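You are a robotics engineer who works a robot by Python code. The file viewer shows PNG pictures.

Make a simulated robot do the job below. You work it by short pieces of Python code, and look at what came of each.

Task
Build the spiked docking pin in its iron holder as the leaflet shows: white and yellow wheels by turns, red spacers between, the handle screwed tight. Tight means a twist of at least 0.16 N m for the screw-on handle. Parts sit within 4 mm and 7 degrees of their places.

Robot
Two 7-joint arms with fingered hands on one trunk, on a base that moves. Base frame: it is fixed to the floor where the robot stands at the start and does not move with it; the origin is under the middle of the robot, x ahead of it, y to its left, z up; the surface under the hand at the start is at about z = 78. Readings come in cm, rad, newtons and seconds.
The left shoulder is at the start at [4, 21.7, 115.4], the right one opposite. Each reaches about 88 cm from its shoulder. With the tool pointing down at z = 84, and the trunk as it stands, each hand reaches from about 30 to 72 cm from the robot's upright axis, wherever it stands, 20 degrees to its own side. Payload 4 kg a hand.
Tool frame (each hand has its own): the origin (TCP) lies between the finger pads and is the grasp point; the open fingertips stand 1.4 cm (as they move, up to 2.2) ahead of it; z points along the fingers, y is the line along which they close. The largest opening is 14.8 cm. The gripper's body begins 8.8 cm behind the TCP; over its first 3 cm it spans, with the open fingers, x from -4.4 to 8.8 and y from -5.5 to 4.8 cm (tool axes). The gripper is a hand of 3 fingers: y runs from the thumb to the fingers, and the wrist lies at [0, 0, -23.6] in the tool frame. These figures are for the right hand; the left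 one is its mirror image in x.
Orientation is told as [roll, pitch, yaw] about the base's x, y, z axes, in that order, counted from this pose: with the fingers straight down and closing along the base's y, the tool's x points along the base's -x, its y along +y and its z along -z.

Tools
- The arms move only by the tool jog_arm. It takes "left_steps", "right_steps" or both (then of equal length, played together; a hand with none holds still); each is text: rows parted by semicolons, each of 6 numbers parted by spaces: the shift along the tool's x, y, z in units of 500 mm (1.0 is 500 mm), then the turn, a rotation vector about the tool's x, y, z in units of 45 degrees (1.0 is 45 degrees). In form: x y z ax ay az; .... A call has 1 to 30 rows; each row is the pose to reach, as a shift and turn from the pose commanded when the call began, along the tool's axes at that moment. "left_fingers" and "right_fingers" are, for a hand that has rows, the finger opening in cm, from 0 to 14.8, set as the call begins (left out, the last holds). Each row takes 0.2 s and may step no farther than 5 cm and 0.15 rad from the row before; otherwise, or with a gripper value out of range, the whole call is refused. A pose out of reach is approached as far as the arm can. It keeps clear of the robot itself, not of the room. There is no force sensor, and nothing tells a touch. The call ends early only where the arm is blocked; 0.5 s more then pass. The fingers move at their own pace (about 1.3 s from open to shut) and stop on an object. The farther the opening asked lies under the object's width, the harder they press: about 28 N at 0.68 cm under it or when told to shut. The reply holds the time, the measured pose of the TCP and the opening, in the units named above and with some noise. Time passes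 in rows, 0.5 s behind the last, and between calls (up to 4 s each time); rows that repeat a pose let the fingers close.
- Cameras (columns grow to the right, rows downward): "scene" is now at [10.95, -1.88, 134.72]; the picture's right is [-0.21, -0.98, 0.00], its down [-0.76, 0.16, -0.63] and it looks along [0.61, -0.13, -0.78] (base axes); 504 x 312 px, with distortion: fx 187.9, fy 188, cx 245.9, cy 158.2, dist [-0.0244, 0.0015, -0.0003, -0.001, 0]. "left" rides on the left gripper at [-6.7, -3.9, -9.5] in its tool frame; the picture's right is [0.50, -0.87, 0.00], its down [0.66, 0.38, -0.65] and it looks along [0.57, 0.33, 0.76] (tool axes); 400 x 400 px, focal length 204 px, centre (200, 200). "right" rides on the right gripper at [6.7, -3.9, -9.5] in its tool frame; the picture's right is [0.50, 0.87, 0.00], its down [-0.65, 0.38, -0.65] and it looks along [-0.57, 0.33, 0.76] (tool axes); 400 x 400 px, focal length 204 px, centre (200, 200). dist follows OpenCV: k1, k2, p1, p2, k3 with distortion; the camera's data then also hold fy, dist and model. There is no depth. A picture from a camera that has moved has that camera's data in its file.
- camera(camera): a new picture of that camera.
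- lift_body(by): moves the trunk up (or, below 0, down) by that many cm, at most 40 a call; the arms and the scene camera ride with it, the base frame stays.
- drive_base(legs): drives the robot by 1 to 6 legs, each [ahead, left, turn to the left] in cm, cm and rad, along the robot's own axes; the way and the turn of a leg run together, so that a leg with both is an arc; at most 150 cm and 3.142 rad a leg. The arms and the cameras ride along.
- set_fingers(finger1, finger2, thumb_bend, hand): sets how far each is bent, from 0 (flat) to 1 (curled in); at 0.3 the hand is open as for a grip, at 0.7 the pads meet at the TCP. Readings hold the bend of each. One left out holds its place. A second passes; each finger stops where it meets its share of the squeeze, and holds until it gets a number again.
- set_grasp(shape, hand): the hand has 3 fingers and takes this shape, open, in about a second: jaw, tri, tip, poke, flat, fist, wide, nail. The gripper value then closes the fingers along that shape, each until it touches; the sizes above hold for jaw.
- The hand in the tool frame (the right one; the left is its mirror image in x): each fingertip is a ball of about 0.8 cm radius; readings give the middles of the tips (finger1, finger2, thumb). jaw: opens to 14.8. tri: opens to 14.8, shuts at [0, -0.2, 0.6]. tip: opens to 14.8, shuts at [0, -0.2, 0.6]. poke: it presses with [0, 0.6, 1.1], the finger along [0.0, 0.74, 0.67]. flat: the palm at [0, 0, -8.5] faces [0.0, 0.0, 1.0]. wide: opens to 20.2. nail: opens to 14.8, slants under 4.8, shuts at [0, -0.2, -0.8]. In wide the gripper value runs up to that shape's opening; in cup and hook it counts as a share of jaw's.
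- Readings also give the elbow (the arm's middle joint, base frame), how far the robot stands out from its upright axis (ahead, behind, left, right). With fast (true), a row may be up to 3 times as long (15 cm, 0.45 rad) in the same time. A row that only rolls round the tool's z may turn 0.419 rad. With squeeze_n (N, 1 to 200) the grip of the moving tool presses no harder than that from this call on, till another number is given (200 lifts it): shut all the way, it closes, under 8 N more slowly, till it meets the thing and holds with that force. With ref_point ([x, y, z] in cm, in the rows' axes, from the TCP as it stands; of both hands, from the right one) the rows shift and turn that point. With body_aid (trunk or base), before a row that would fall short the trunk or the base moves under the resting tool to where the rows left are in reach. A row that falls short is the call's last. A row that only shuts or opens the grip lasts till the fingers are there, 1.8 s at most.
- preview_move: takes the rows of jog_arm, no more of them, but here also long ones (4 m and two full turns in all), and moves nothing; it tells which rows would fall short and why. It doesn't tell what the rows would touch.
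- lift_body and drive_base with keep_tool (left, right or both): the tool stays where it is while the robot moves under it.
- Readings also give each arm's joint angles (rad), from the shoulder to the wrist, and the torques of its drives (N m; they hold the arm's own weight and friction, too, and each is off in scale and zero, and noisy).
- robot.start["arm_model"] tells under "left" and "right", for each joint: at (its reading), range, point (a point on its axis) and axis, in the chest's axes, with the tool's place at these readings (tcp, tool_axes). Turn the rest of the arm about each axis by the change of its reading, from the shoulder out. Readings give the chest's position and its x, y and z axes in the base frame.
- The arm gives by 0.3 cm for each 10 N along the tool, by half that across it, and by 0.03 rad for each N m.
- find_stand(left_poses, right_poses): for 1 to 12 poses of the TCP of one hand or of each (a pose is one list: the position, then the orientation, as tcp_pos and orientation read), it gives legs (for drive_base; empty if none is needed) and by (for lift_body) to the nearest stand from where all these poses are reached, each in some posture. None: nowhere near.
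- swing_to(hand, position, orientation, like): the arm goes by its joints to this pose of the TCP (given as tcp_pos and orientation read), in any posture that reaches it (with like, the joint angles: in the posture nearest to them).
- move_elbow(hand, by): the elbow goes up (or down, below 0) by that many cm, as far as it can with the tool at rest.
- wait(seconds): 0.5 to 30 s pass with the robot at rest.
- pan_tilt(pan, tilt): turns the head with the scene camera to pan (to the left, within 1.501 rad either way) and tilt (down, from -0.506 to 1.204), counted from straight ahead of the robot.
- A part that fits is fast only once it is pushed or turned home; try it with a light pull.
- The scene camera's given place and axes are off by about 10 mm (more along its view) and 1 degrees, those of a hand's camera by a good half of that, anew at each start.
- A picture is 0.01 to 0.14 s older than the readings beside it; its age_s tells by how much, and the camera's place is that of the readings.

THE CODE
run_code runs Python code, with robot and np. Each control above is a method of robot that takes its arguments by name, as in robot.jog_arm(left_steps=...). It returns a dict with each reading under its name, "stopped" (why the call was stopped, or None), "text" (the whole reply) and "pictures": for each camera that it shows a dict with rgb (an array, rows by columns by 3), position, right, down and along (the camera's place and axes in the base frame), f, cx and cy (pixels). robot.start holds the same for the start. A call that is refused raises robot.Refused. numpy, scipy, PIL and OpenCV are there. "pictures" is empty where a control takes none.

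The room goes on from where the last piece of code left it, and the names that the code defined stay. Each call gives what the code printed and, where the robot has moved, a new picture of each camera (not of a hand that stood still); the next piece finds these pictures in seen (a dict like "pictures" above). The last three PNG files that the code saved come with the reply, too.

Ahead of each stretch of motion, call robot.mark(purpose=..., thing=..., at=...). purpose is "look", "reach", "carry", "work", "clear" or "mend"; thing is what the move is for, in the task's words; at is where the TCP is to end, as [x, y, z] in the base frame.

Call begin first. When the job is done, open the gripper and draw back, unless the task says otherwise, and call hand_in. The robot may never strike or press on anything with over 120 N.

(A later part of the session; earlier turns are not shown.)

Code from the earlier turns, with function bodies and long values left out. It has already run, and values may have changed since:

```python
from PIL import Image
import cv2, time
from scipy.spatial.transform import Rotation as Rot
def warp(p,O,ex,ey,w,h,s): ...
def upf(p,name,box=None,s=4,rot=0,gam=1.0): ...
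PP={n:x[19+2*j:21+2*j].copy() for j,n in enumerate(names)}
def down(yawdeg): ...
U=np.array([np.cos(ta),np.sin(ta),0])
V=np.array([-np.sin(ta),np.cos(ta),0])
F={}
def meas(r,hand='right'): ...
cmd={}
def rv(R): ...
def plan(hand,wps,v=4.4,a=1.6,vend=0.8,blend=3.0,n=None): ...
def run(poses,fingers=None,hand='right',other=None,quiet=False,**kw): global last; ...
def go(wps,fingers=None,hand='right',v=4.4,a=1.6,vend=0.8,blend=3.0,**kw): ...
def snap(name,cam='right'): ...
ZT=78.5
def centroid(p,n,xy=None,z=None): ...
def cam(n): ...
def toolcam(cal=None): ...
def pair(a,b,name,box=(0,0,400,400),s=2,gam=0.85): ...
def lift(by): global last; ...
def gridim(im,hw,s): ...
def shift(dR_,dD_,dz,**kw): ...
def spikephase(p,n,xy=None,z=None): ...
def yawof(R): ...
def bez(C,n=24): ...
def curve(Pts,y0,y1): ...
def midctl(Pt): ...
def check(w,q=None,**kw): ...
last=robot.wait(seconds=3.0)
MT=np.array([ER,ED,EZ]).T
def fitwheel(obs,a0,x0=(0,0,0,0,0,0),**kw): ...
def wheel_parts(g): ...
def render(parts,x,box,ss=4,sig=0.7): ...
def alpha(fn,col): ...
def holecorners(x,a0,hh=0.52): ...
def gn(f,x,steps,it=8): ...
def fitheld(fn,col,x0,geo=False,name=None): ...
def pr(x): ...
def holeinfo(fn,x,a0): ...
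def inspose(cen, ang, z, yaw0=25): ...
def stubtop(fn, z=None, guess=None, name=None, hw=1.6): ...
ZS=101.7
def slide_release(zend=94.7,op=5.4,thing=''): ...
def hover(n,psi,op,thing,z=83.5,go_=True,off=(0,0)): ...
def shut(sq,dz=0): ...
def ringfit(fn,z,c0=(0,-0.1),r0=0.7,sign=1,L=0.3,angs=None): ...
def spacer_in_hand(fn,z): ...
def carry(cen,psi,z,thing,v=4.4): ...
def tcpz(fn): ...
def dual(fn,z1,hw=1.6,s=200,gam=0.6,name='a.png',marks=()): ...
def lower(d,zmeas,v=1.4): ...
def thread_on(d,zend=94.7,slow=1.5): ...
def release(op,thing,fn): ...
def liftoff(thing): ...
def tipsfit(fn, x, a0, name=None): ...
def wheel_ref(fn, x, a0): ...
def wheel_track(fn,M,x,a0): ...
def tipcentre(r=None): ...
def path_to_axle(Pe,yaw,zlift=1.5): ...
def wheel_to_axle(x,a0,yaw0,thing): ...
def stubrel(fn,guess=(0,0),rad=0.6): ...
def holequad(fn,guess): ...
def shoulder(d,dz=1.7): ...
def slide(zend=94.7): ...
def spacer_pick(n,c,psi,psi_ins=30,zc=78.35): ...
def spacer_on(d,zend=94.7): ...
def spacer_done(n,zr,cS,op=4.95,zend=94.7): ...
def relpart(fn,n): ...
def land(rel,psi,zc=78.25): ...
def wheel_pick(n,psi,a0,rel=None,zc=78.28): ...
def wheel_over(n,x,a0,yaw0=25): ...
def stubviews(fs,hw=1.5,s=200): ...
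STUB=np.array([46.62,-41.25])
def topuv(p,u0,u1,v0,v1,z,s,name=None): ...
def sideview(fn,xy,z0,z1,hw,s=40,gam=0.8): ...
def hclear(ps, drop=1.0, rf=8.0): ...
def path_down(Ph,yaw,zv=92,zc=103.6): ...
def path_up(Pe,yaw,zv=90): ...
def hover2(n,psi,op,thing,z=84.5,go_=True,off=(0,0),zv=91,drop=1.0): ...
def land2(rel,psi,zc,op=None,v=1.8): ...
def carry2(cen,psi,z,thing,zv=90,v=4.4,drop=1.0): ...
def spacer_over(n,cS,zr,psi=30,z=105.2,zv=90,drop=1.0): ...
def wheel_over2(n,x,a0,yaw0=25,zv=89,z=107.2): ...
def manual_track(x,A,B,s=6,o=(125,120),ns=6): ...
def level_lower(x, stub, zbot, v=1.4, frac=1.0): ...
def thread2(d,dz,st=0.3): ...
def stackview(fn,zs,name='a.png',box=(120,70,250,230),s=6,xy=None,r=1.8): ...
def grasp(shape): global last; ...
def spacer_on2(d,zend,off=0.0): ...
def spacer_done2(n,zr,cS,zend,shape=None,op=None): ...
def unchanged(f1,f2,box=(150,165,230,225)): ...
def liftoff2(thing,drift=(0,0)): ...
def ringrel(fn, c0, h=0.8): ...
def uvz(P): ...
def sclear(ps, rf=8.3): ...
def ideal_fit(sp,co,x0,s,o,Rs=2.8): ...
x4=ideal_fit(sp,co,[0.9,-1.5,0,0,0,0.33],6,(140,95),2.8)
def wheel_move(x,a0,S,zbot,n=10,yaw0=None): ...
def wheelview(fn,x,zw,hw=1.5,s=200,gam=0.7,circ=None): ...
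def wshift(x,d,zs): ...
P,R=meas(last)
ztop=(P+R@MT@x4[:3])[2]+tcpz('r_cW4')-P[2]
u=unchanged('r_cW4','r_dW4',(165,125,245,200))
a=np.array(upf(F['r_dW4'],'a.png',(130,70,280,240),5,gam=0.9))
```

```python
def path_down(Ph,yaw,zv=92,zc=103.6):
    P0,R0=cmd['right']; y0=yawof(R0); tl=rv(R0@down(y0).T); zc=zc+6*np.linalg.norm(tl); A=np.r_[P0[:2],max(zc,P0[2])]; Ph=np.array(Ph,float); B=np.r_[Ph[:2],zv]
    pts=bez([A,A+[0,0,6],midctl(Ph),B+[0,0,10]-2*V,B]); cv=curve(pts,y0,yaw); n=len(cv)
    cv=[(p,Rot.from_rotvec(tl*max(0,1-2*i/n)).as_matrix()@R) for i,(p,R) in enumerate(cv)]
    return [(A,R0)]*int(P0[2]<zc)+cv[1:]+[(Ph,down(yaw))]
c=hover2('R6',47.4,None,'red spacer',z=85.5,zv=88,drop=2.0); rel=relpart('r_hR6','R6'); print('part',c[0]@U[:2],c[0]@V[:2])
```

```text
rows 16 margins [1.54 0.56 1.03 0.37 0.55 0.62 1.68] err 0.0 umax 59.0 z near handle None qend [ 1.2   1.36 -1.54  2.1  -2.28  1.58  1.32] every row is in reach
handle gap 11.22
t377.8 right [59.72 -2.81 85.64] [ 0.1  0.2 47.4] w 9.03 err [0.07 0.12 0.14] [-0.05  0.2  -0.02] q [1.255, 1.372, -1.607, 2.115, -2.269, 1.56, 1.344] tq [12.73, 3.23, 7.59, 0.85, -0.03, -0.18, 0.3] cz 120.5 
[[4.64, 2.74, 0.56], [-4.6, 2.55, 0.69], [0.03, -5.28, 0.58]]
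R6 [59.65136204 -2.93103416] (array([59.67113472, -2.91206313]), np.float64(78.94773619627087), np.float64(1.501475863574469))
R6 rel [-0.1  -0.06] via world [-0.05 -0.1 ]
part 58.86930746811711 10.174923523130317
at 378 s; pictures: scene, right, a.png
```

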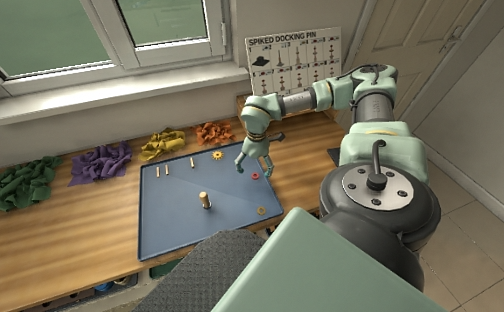

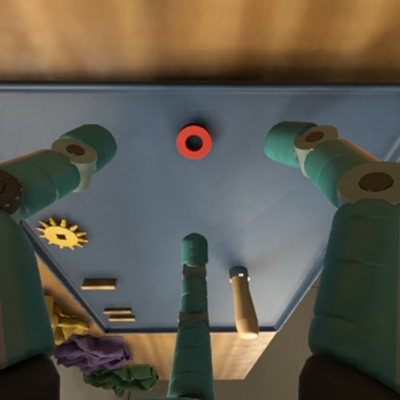

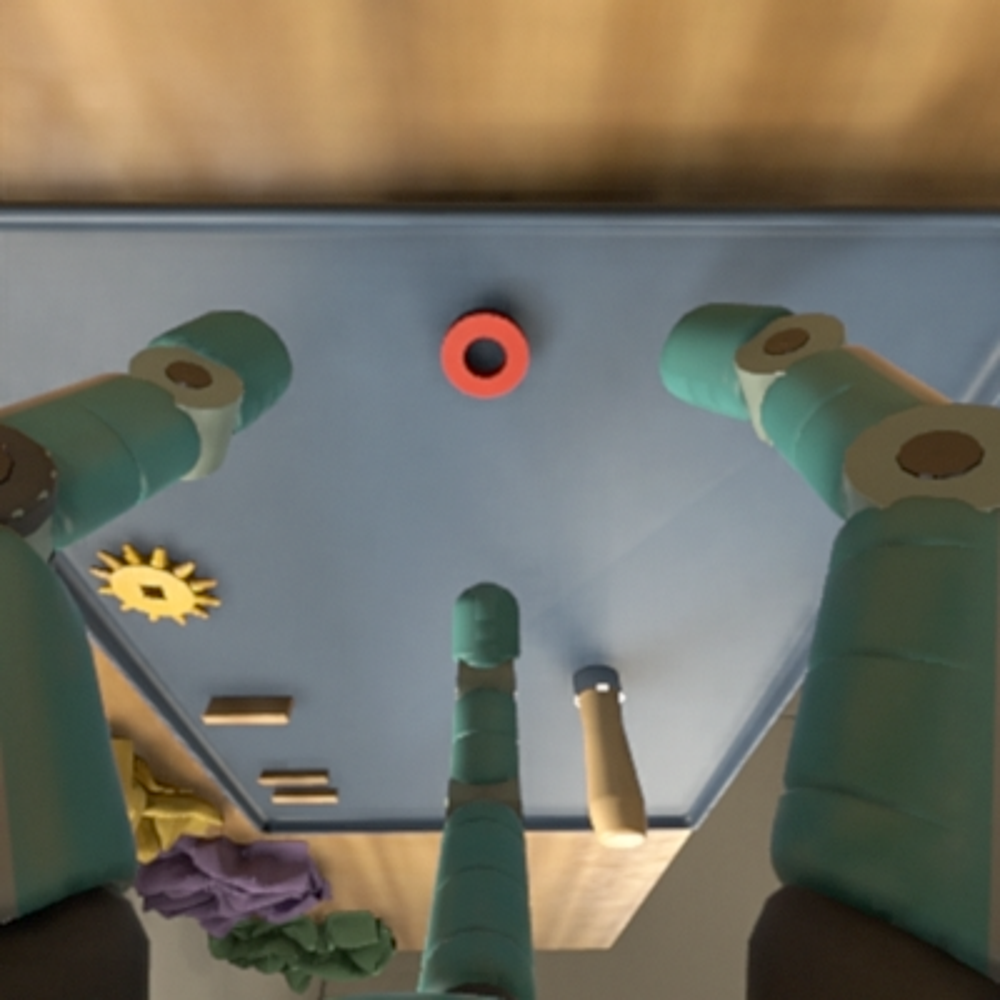

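```python
Pg=np.r_[cmd['right'][0][:2]+rel+0.04*V[:2],78.38]
go([(Pg+[0,0,2.0],down(47.4)),(Pg,None)],fingers=3.7,squeeze_n=10,v=1.6,a=0.6,vend=0.2,blend=1); print(last['right_fingertips'])
assert last['right_tcp_pos'][2]<78.8
shut(3); fn='r_gR6'; snap(fn); zr=tcpz(fn)-ZT-0.8; cS,r2=spacer_in_hand(fn,zr); print(zr,tipcentre()); upf(F[fn],'b.png',(90,110,310,280),4,gam=0.8)
assert 2.1<last['right_gripper_width']<2.95 and np.linalg.norm(cS)<0.4
cS,rel=spacer_over('R6',cS,zr,psi=30,z=105.2,zv=82)
```

```text
t379.8 right [59.63 -2.75 78.56] [ 0.1  0.2 47.4] w 3.74 err [0.07 0.2  0.18] [-0.05  0.2  -0.02] q [1.089, 1.302, -1.641, 2.011, -2.323, 1.361, 1.435] tq [13.28, 4.07, 7.4, 1.01, -0.05, -0.21, 0.29] cz 120.5 
[[2.27, 1.3, -0.77], [-2.32, 1.3, -0.84], [0.03, -2.65, -0.77]]
t381.0 right [59.65 -2.75 78.57] [ 0.1  0.2 47.4] w 2.57 err [0.09 0.2  0.19] [-0.05  0.2  -0.02] q [1.089, 1.302, -1.641, 2.011, -2.323, 1.361, 1.435] tq [12.59, 4.61, 6.93, 0.65, 0.02, -0.12, 0.31] cz 120.5 
[[1.75, 0.88, -0.93], [-1.66, 0.95, -0.89], [0.02, -2.18, -0.97]]
ball heights [1.0, 0.96, 1.04]
r_gR6 hole [-0.08 -0.04] 0.712 0.01 outer [-0.08 -0.04] 1.429 0.015
-0.7740242556340207 [-0.08 -0.09 -0.93]
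rows 16 margins [1.52 0.52 0.93 0.38 0.55 0.7  1.58] err 0.0 umax 59.0 z near handle None qend [ 1.27  2.05 -1.24  1.41 -2.13  2.04  0.04] every row is in reach
handle gap 11.22
t385.1 right [ 46.66 -41.13 105.37] [-0.1 -0.1 29.9] w 2.58 err [0.03 0.11 0.37] [-0.04 -0.16 -0.15] q [1.349, 2.046, -1.227, 1.426, -2.231, 2.138, -0.002] tq [-2.34, 3.46, 8.5, -1.43, 0.1, -0.23, 0.22] cz 120.2 
[[1.64, 0.91, -0.78], [-1.74, 0.84, -0.88], [0.02, -2.18, -0.97]]
r_aR6 hole [-0.13 -0.06] 0.717 0.014 outer [-0.16 -0.18] 1.323 0.012
r_aR6 stub rel [-0.33 -0.06] score 0.1 z 3.62 world [ 46.92 -41.35]
at 385 s; pictures: scene, right, b.png, a.png
```

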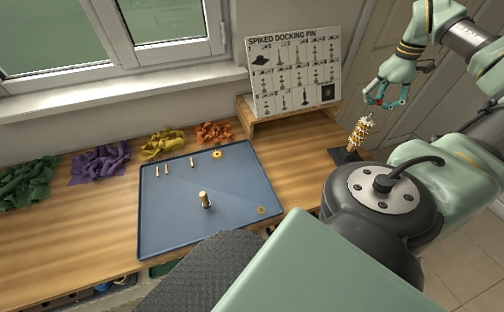

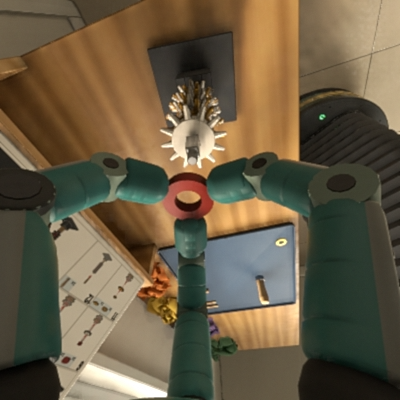

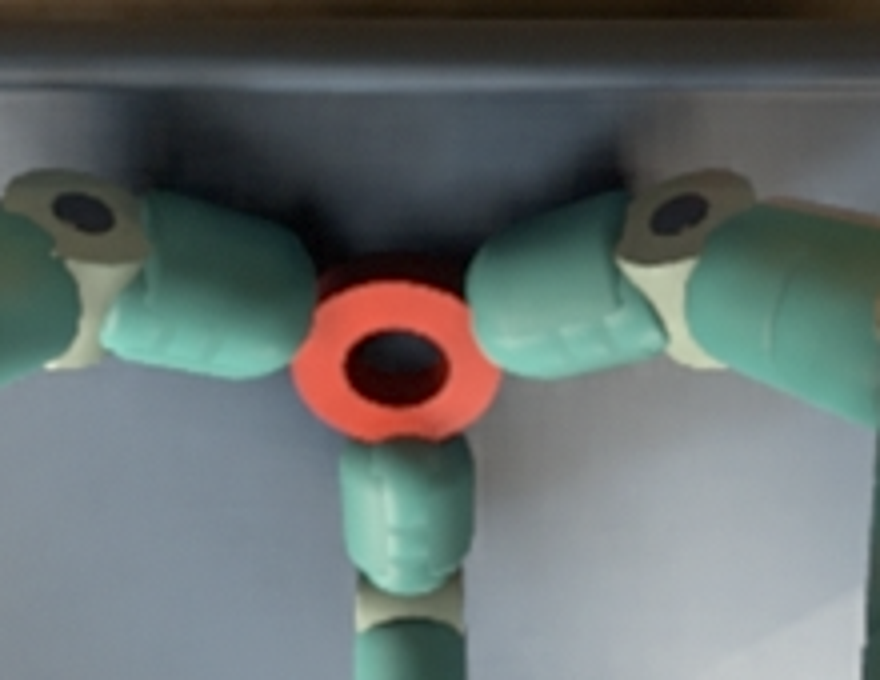

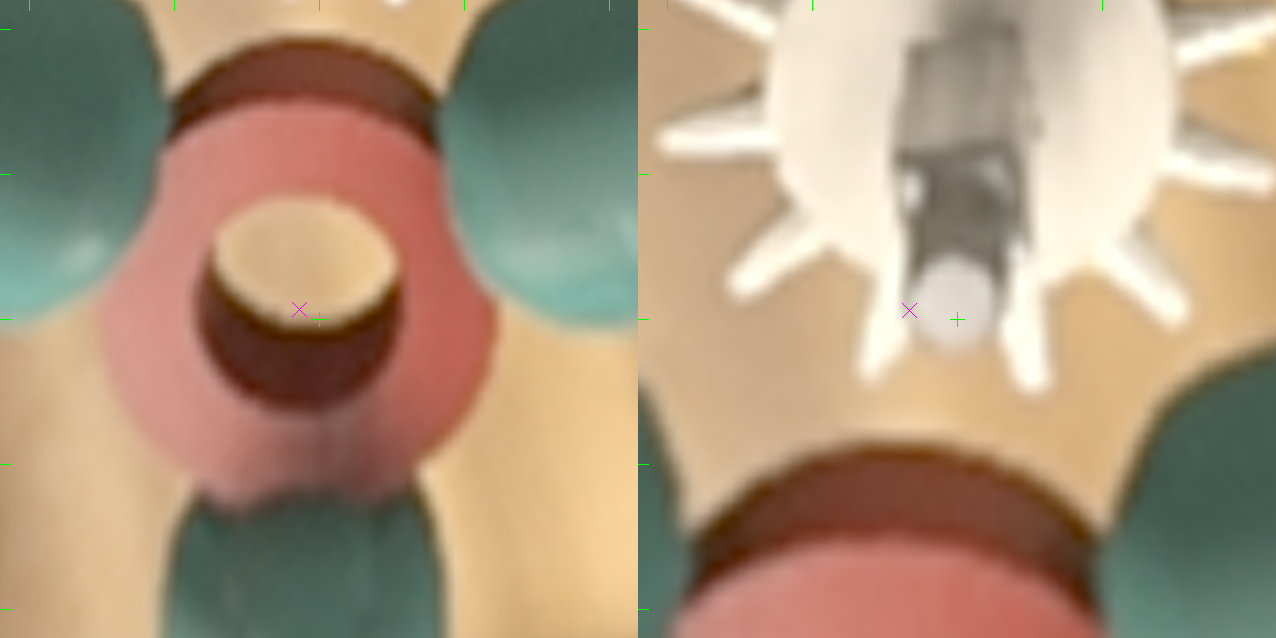

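```python
spacer_on2([0.11,-0.01],98.65,0.0); spacer_done2('R6',zr,cS,98.65,op=4.95)
for f in ('r_hW3','r_hR7','r_hW4','r_hR6','r_uW4'):
    print(f,spikephase(cam(f),'Y4'),centroid(cam(f),'Y4'))
```

```text
t387.7 right [ 46.55 -41.2   98.9 ] [-0.1 -0.1 29.9] w 2.53 err [ 0.02 -0.    0.25] [-0.04 -0.16 -0.15] q [1.538, 2.051, -1.491, 1.466, -2.211, 1.976, 0.101] tq [-1.99, 0.35, 8.46, -0.52, 0.12, -0.28, 0.34] cz 120.36 
[[1.7, 0.86, -0.72], [-1.71, 0.91, -0.88], [0.05, -2.16, -0.78]]
r_dR6 hole [-0.14 -0.12] 0.736 0.017 outer [-0.13 -0.21] 1.341 0.021
opening 4.92
r_hW3 (np.float64(-9.273734419433124), np.float64(0.17653024600544867)) None
r_hR7 (np.float64(-9.029837250485437), np.float64(0.06513131216178955)) (array([77.68127061,  4.7554258 ]), np.float64(78.84773619627086), np.float64(2.5361874980093546))
r_hW4 (np.float64(-8.364003859462136), np.float64(0.061350543417638834)) None
r_hR6 (np.float64(-8.874701040347496), np.float64(0.06228938023500356)) (array([77.67218026,  4.72279354]), np.float64(78.84773619627086), np.float64(2.5519835954254013))
r_uW4 (np.float64(-9.881358551402117), np.float64(0.08406396491960674)) None
at 389 s; pictures: scene, right, b.png
```

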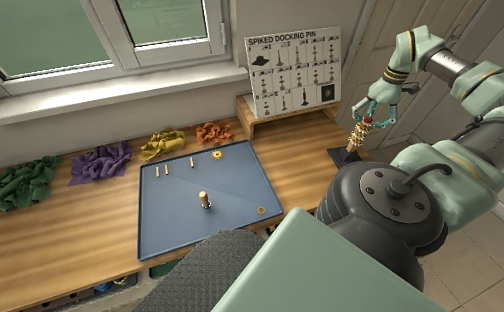

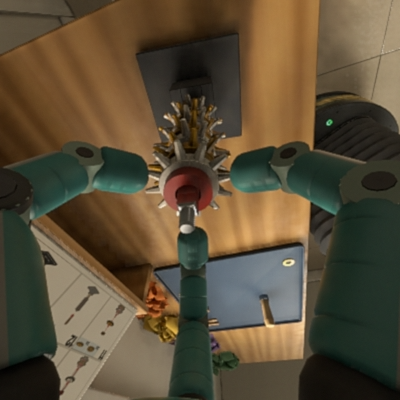

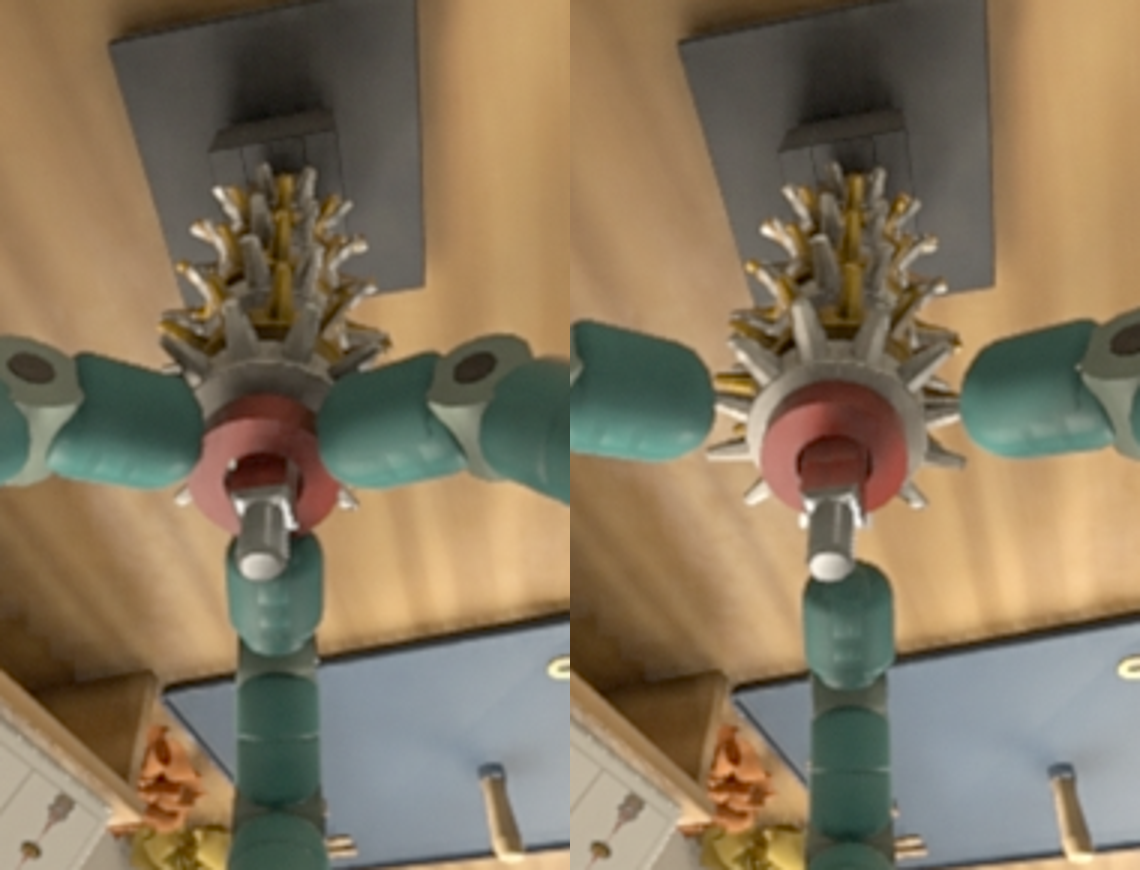

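```python
PP['Y4']=np.array([77.67,4.72])
ps=plan('right',path_down(np.r_[PP['Y4'],84.5],6.5,88),blend=2,v=1.0); print(sclear(ps)); assert sclear(ps)[0]>2
c=hover2('Y4',6.5,None,'yellow wheel',zv=88); rel=relpart('r_hY4','Y4'); print(spikephase(cam('r_hY4'),'Y4',c[0]))
p=dict(cam('r_hY4')); p['rgb']=255*(p['rgb']/255.)**0.7
Image.fromarray(topuv(p,68,84,12,32,ZT+0.75,50)).save('b.png'); print('part',c[0]@U[:2],c[0]@V[:2])
```

```text
(6.55, array([74. , 10.1, 95.1]))
rows 19 margins [1.46 0.53 1.11 0.73 0.45 0.64 1.39] err 0.0 umax 70.8 z near handle None qend [ 1.15  0.85 -1.25  1.33 -2.4   1.82  1.61] every row is in reach
handle gap 13.45
t393.6 right [77.77  4.83 84.66] [-0.2  0.   6.6] w 4.92 err [0.1  0.11 0.16] [-0.17 -0.02  0.09] q [1.157, 0.871, -1.257, 1.372, -2.405, 1.826, 1.632] tq [23.58, 3.87, 8.31, 1.59, 0.06, -0.09, 0.24] cz 120.29 
[[2.87, 1.57, -0.7], [-2.85, 1.58, -0.84], [-0.04, -3.23, -0.65]]
Y4 [77.67  4.72] (array([77.64288653,  4.56004812]), np.float64(78.84773619627086), np.float64(2.3889948219440256))
Y4 rel [-0.16 -0.13] via world [-0.13 -0.27]
(np.float64(-9.13954446161202), np.float64(0.1778099136696864))
part 74.77825073234898 21.387498337235357
at 394 s; pictures: scene, right, a.png, b.png
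```

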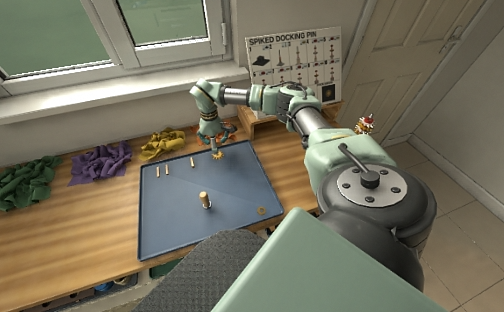

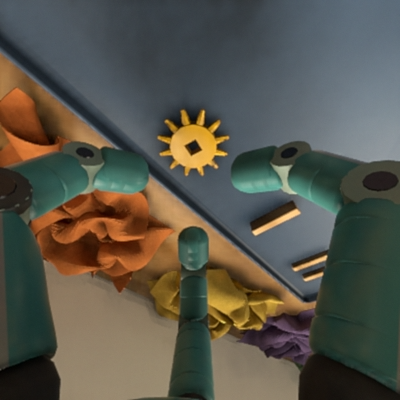

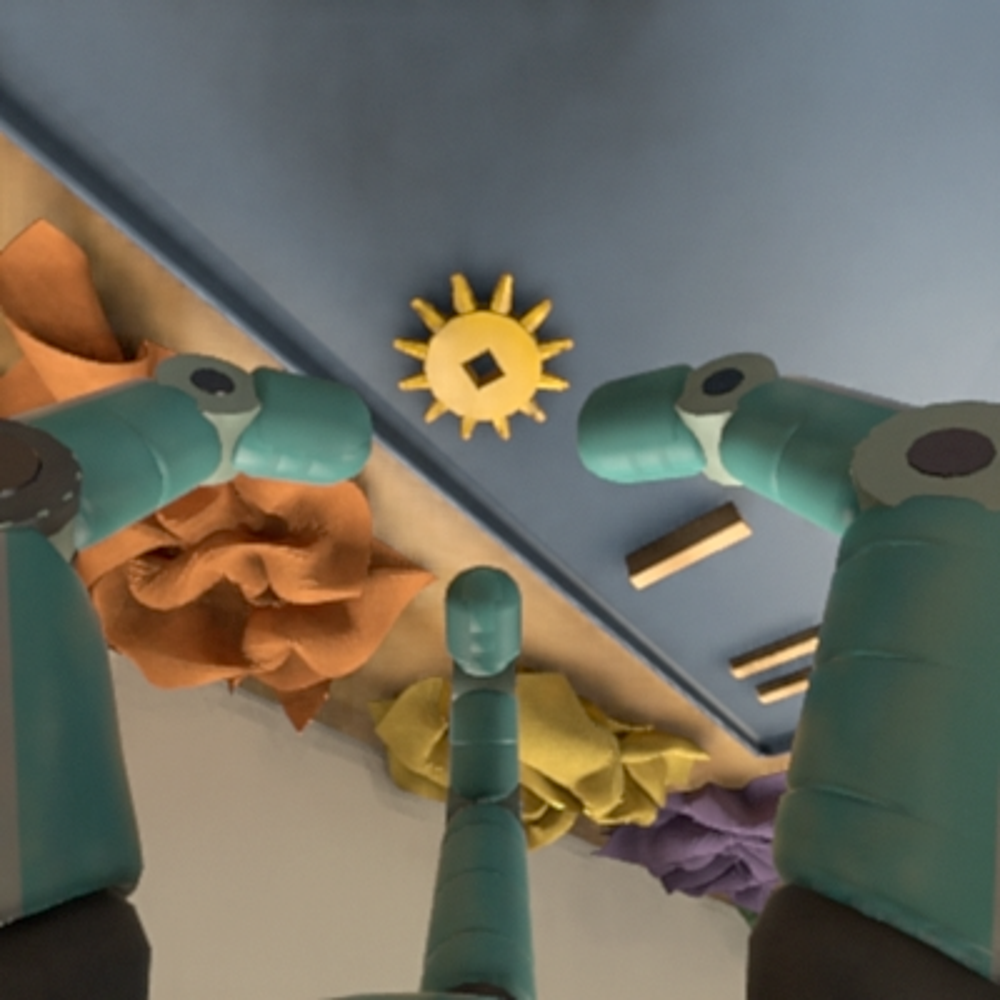

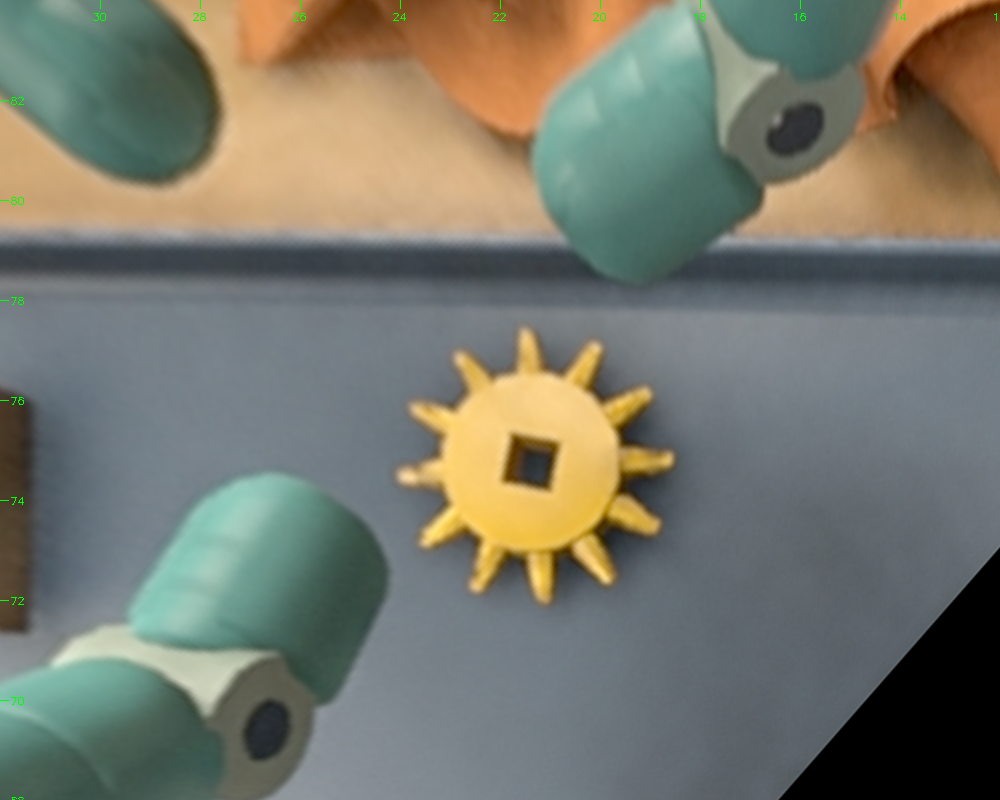

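```python
n='Y4'; a0=-30
land(rel-0.04*U[:2],6.6,78.28); fn='r_l'+n; snap(fn); z=tcpz(fn)-ZT-0.7
x=fitheld(fn,'Y',[0,0,z,0,0,0],geo=True); print('on tray',pr(x)); upf(F[fn],'a.png',(105,120,275,270),5,gam=0.8)
```

```text
t395.3 right [77.48  4.72 78.54] [-0.2  0.   6.6] w 4.92 err [0.01 0.12 0.26] [-0.17 -0.02  0.03] q [1.042, 0.826, -1.236, 1.279, -2.405, 1.688, 1.646] tq [21.06, 3.58, 6.98, 0.67, 0.0, -0.29, 0.32] cz 120.29 
[[2.87, 1.57, -0.7], [-2.85, 1.58, -0.84], [-0.04, -3.23, -0.65]]
ball heights [0.74, 0.88, 0.69]
on tray [ 0.07  0.06 -0.64] [0.  0.  0.7]
at 395 s; pictures: scene, right, a.png
```

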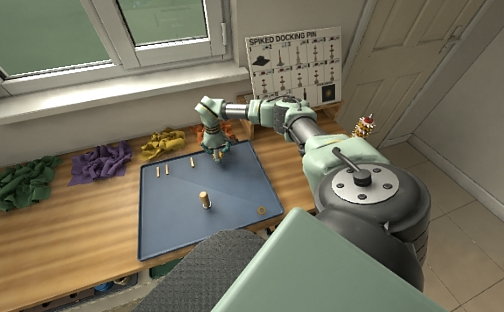

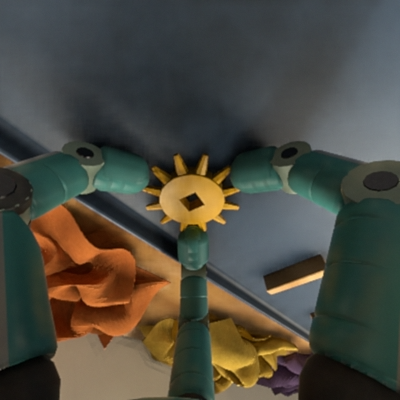

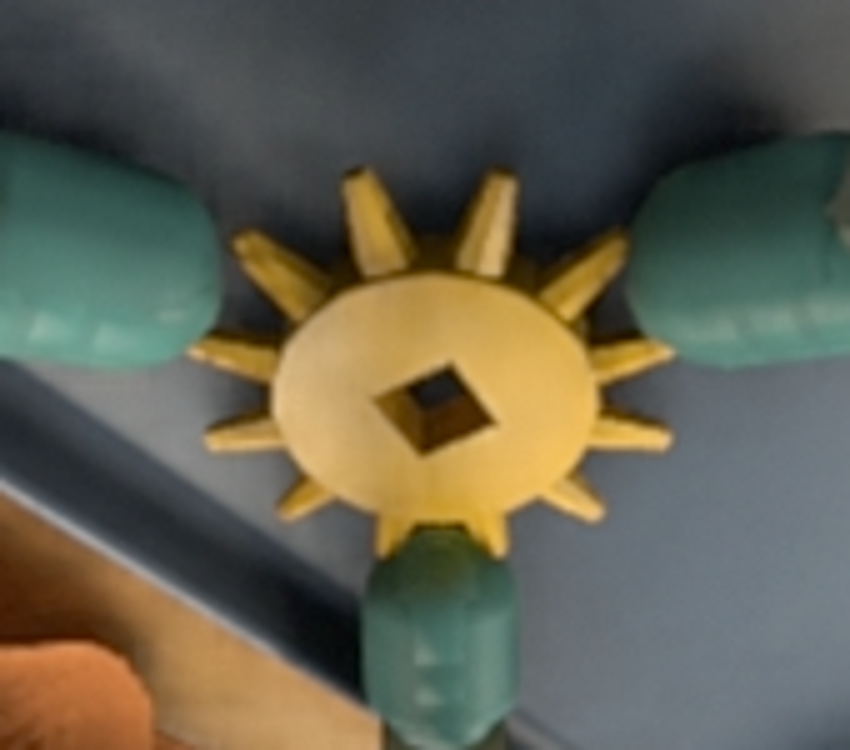

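```python
M=wheel_ref(fn,x,a0); run([cmd['right']],fingers=2.3,squeeze_n=1.5); print(last['right_fingertips']); liftoff('yellow wheel'); f2='r_uY4'; snap(f2); pair(fn,f2,'a.png',(125,130,255,240),5.5,gam=1.0)
tcn=tipcentre(); x,e=wheel_track(f2,M,fitheld(f2,'Y',[tcn[0],tcn[1],-0.1,0,0,0]),a0); print('held',pr(x),e,tcn,holeinfo(f2,x,a0))
```

```text
t396.1 right [77.55  4.64 78.74] [-0.3 -0.2  6.5] w 3.39 err [0.08 0.04 0.46] [-0.27 -0.2  -0.08] q [1.047, 0.827, -1.236, 1.279, -2.407, 1.691, 1.646] tq [18.32, 2.54, 5.02, 0.87, 0.09, -0.29, 0.3] cz 120.38 
[[2.26, 1.31, -0.56], [-2.33, 1.42, -0.61], [0.0, -2.58, -0.63]]
t397.6 right [77.52  4.58 81.66] [-0.3  0.1  6.5] w 3.44 err [ 0.05 -0.02  0.18] [-0.29  0.02 -0.02] q [1.096, 0.857, -1.246, 1.339, -2.405, 1.756, 1.646] tq [24.06, 3.9, 8.22, 1.75, 0.09, -0.11, 0.28] cz 120.41 
[[2.31, 1.31, -0.72], [-2.32, 1.26, -0.71], [-0.02, -2.72, -0.68]]
held [ 0.04  0.01 -0.35] [ 0.  -0.1 -0.2] 0.31 [-0.05 -0.02 -0.7 ] (array([ 0.03137819,  0.01856417, -0.34883334]), np.float64(-29.669221840562283), array([0.94074025, 0.98455558, 1.02359286, 0.97536578]))
at 398 s; pictures: scene, right, a.png
```

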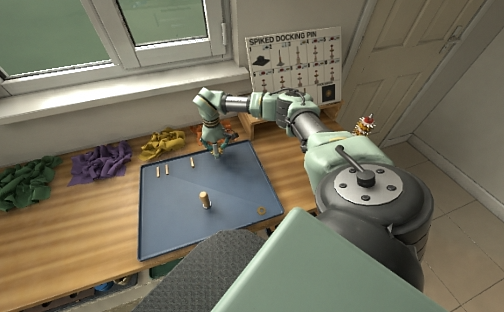

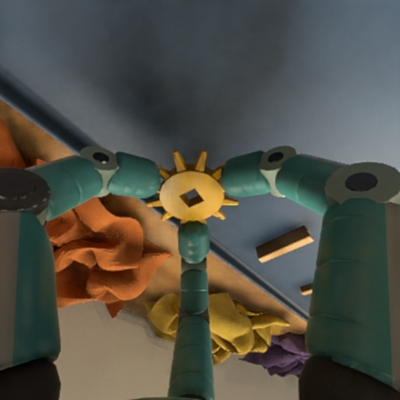

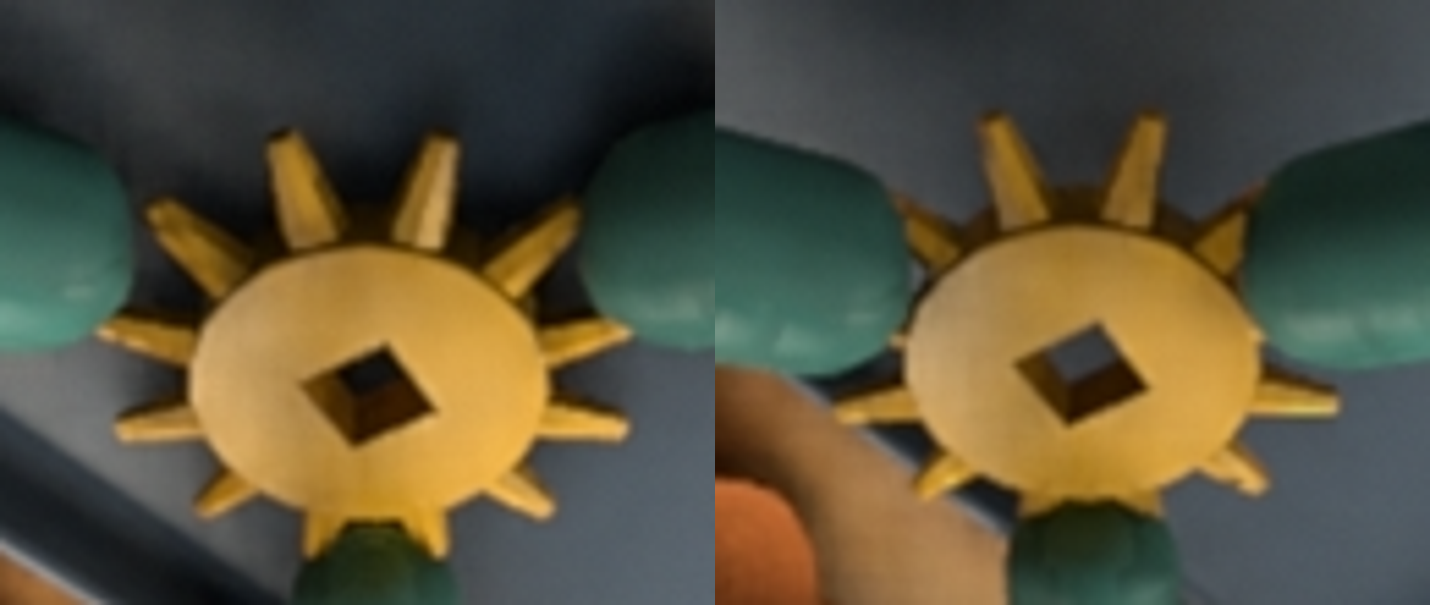

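```python
ps=plan('right',path_up(np.r_[STUB,107],8.4,84),blend=2,v=1.0); print(sclear(ps)); assert sclear(ps)[0]>2
hc,rel=wheel_over2('Y4',x,a0,zv=84,z=106.4); print(tipcentre()); pair('r_uY4','r_aY4','b.png',(125,120,245,230),6,gam=0.9)
```

```text
(6.14, array([73.4, 10.1, 94. ]))
psi 8.216534501288123
rows 18 margins [1.46 0.54 1.25 0.72 0.47 0.53 1.37] err 0.0 umax 70.3 z near handle None qend [ 1.34  2.03 -1.2   1.39 -2.26  2.17  0.34] every row is in reach
handle gap 13.38
t402.9 right [ 46.68 -41.35 106.34] [-0.3  0.1  8.1] w 3.44 err [-0.    0.01  0.14] [-0.29  0.02 -0.14] q [1.354, 2.035, -1.189, 1.412, -2.29, 2.206, 0.333] tq [-0.97, 3.63, 8.05, -0.68, 0.07, -0.29, 0.29] cz 120.22 
[[2.31, 1.31, -0.72], [-2.32, 1.26, -0.71], [-0.02, -2.72, -0.68]]
hole [ 0.01  0.02 -0.35] -29.0 [0.94 0.98 1.04 1.04]
r_aY4 stub rel [ 0.14 -0.02] score 0.122 z 4.64 world [ 46.58 -41.25]
[-0.05 -0.02 -0.7 ]
at 403 s; pictures: scene, right, a.png, b.png
```

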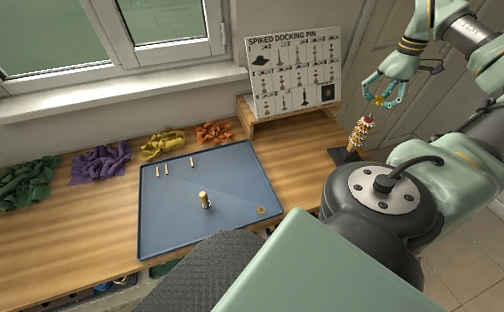

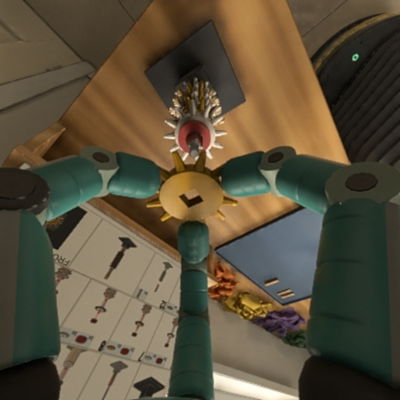

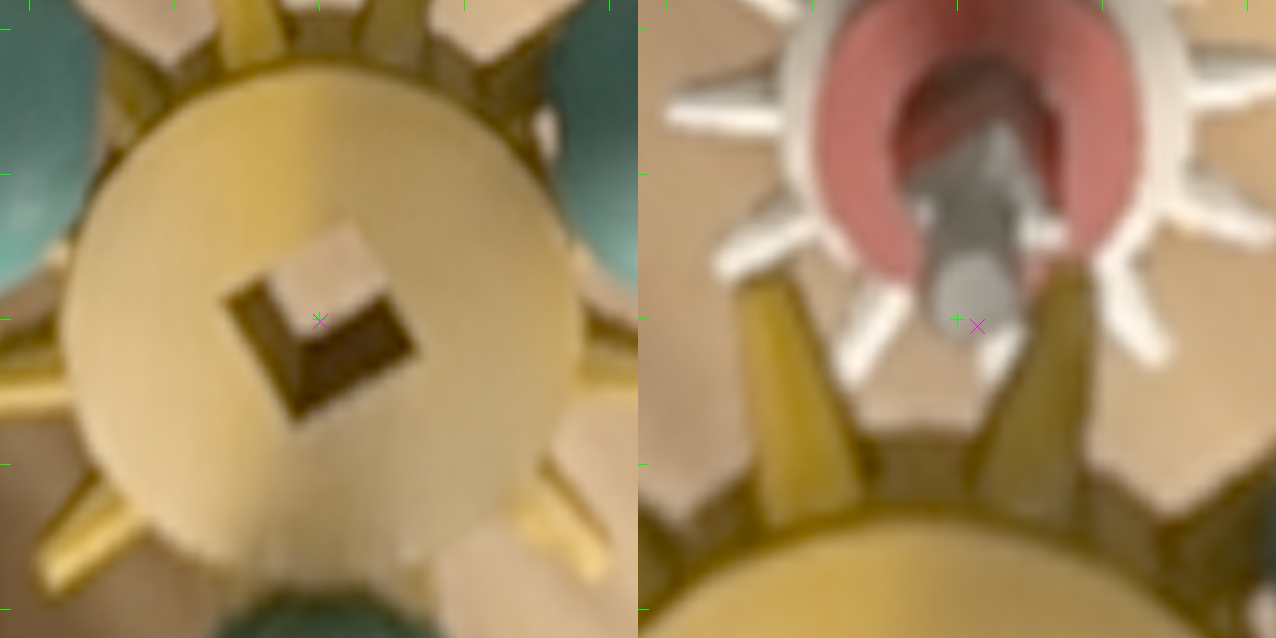

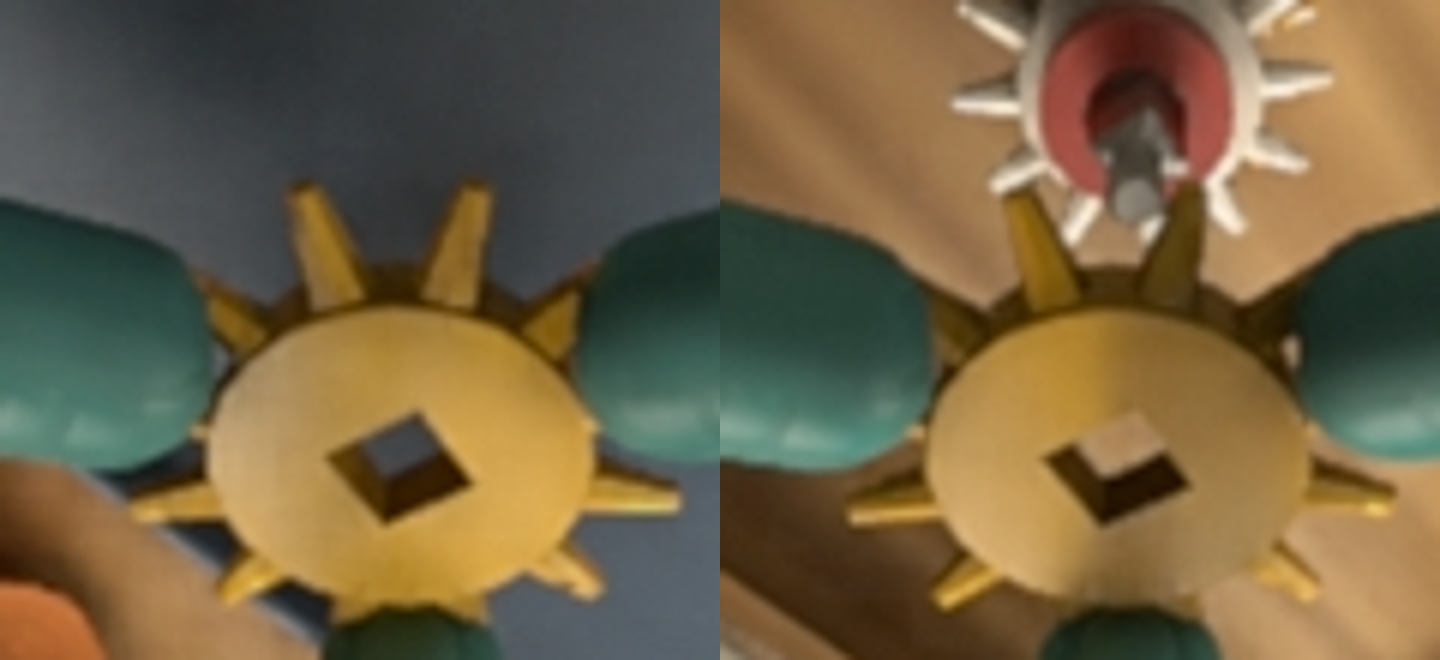

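```python
lower([0.09,-0.13],101.6); snap('r_bY4'); dual('r_bY4',x[2]); print(tipcentre(),tcpz('r_bY4'))
```

```text
t404.4 right [ 46.54 -41.21 101.6 ] [-0.3  0.1  8.1] w 3.44 err [0.01 0.16 0.2 ] [-0.3   0.07 -0.14] q [1.496, 2.042, -1.381, 1.45, -2.269, 2.093, 0.412] tq [-1.36, 1.34, 8.08, 0.23, 0.15, -0.29, 0.29] cz 120.06 
[-0.05 -0.02 -0.7 ] 101.60829919753495
at 404 s; pictures: scene, right, a.png
```

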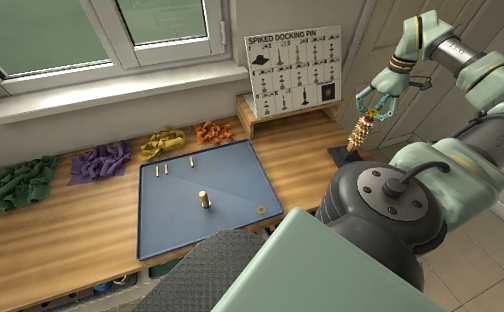

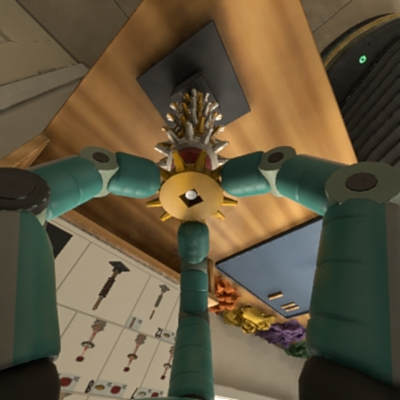

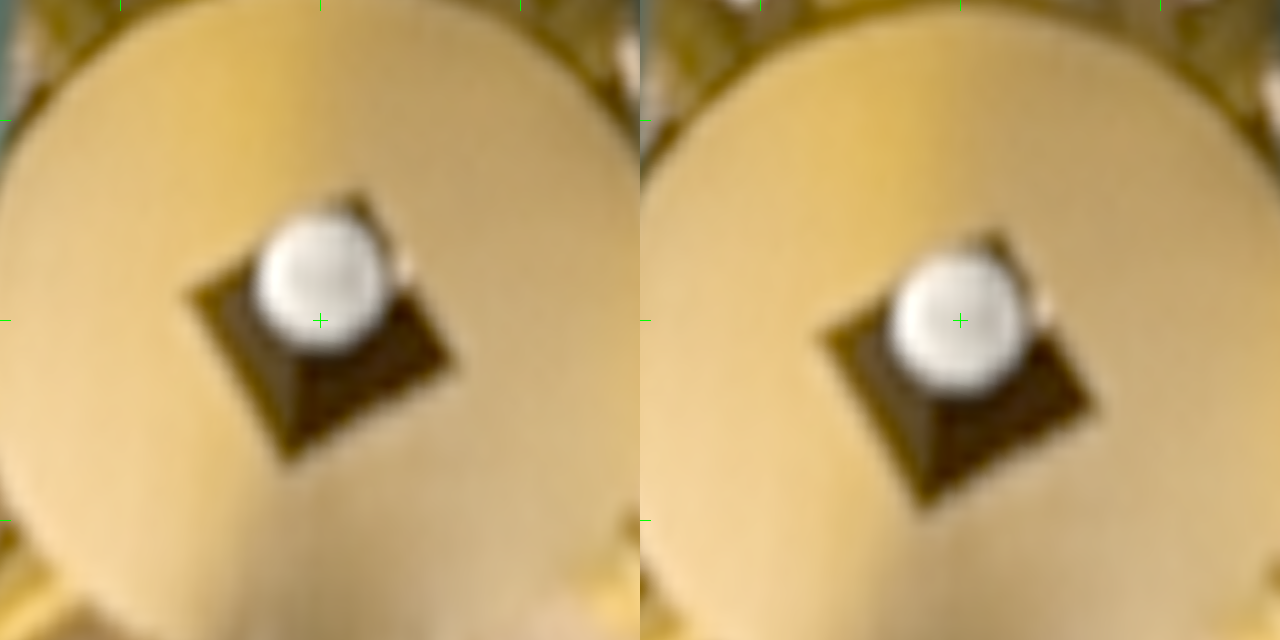

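```python
shoulder([0,0],1.85); snap('r_cY4'); u=unchanged('r_bY4','r_cY4',(145,160,240,235)); print(tipcentre(),u)
a=np.array(upf(F['r_cY4'],'a.png',(110,70,270,260),5,gam=0.8))
assert np.linalg.norm(u[0])<1.0 and last['right_gripper_width']>2.9
release(7.0,'yellow wheel','r_fY4')
Image.fromarray(np.hstack([a,stackview('r_fY4',[99.7,100.2],box=(110,70,270,260),s=5)])).save('a.png')
```

```text
t406.0 right [ 46.61 -41.22  99.8 ] [-0.3  0.1  8.1] w 3.45 err [0.08 0.15 0.25] [-0.29  0.02 -0.14] q [1.538, 2.046, -1.45, 1.459, -2.253, 2.037, 0.443] tq [-1.63, 0.81, 8.44, -0.4, 0.05, -0.23, 0.32] cz 120.06 
[[2.31, 1.31, -0.72], [-2.32, 1.26, -0.71], [-0.02, -2.72, -0.68]]
[-0.05 -0.02 -0.7 ] ((-0.11237848457127342, 0.5398635687775908), 0.5845454608069526)
opening 7.05
at 407 s; pictures: scene, right, a.png
```

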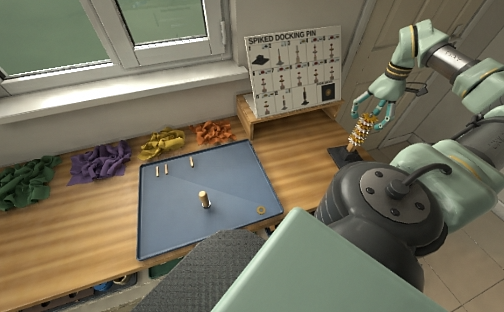

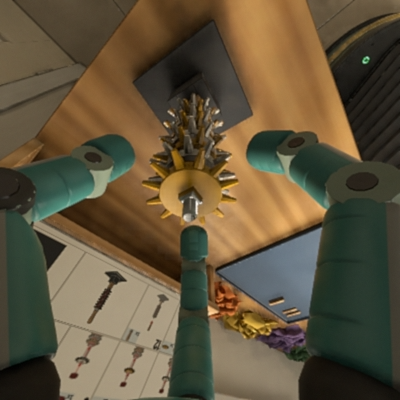

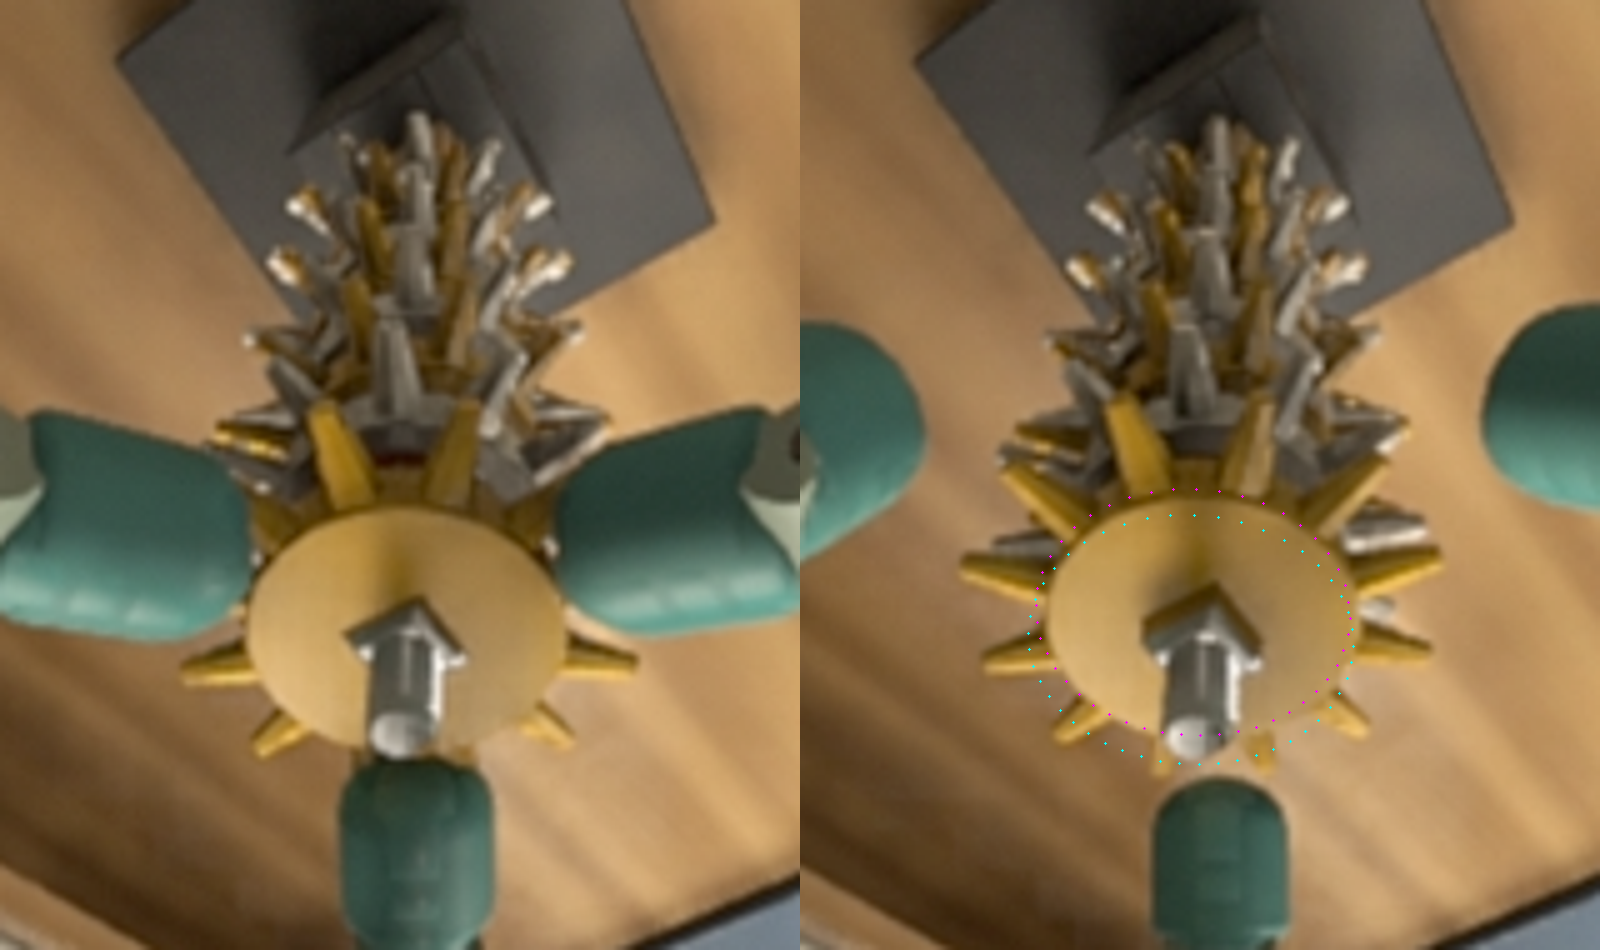

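```python
P0=cmd['right'][0]; robot.mark(purpose='clear',thing='yellow wheel',at=[float(P0[0]),float(P0[1]),float(P0[2]+10)])
lift(10)
for f in ('r_hY3','r_hR5','r_uR5'): print(f,centroid(cam(f),'B2'))
def path_B(Ph,yaw):
    P0,R0=cmd['right']; Ph=np.array(Ph,float)
    return curve(bez([P0,P0+[4,12,0],[55,-14,97],Ph+[3,-4,5],Ph]),yawof(R0),yaw)[1:]
w=path_B(np.r_[PP['B2'],83.5],77.4); check(w); print(np.round([p for p,_ in plan('right',w)],1))
```

```text
t409.0 right [ 46.56 -41.31 109.91] [-0.3  0.1  8.1] w 7.12 err [0.03 0.06 0.36] [-0.29  0.02 -0.14] q [1.573, 2.046, -1.463, 1.461, -2.283, 2.063, 0.431] tq [-2.97, 0.03, 8.91, -0.9, -0.05, -0.06, 0.11] cz 130.33 
r_hY3 (array([46.61370447,  2.65525688]), np.float64(78.59773619627086), np.float64(0.8902761462589227))
r_hR5 None
r_uR5 None
rows 15 margins [1.26 0.53 0.27 0.18 0.09 0.82 1.33] err 0.0 umax 55.1 z near handle None qend [ 1.25  1.12 -2.25  2.32 -2.77  1.23  1.67] every row is in reach
[[ 46.9 -40.3 109.5]
 [ 47.7 -37.8 109.1]
 [ 48.9 -33.8 108. ]
 [ 49.8 -29.8 106.4]
 [ 50.6 -25.9 104.5]
 [ 51.1 -22.2 102.4]
 [ 51.4 -18.4 100.1]
 [ 51.4 -14.8  97.7]
 [ 51.1 -11.2  95.2]
 [ 50.6  -7.6  92.7]
 [ 49.8  -4.2  90.1]
 [ 48.6  -0.9  87.5]
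 [ 47.5   1.5  85.4]
 [ 46.7   2.8  84. ]
 [ 46.4   3.3  83.5]]
at 409 s; pictures: scene, right, left
```

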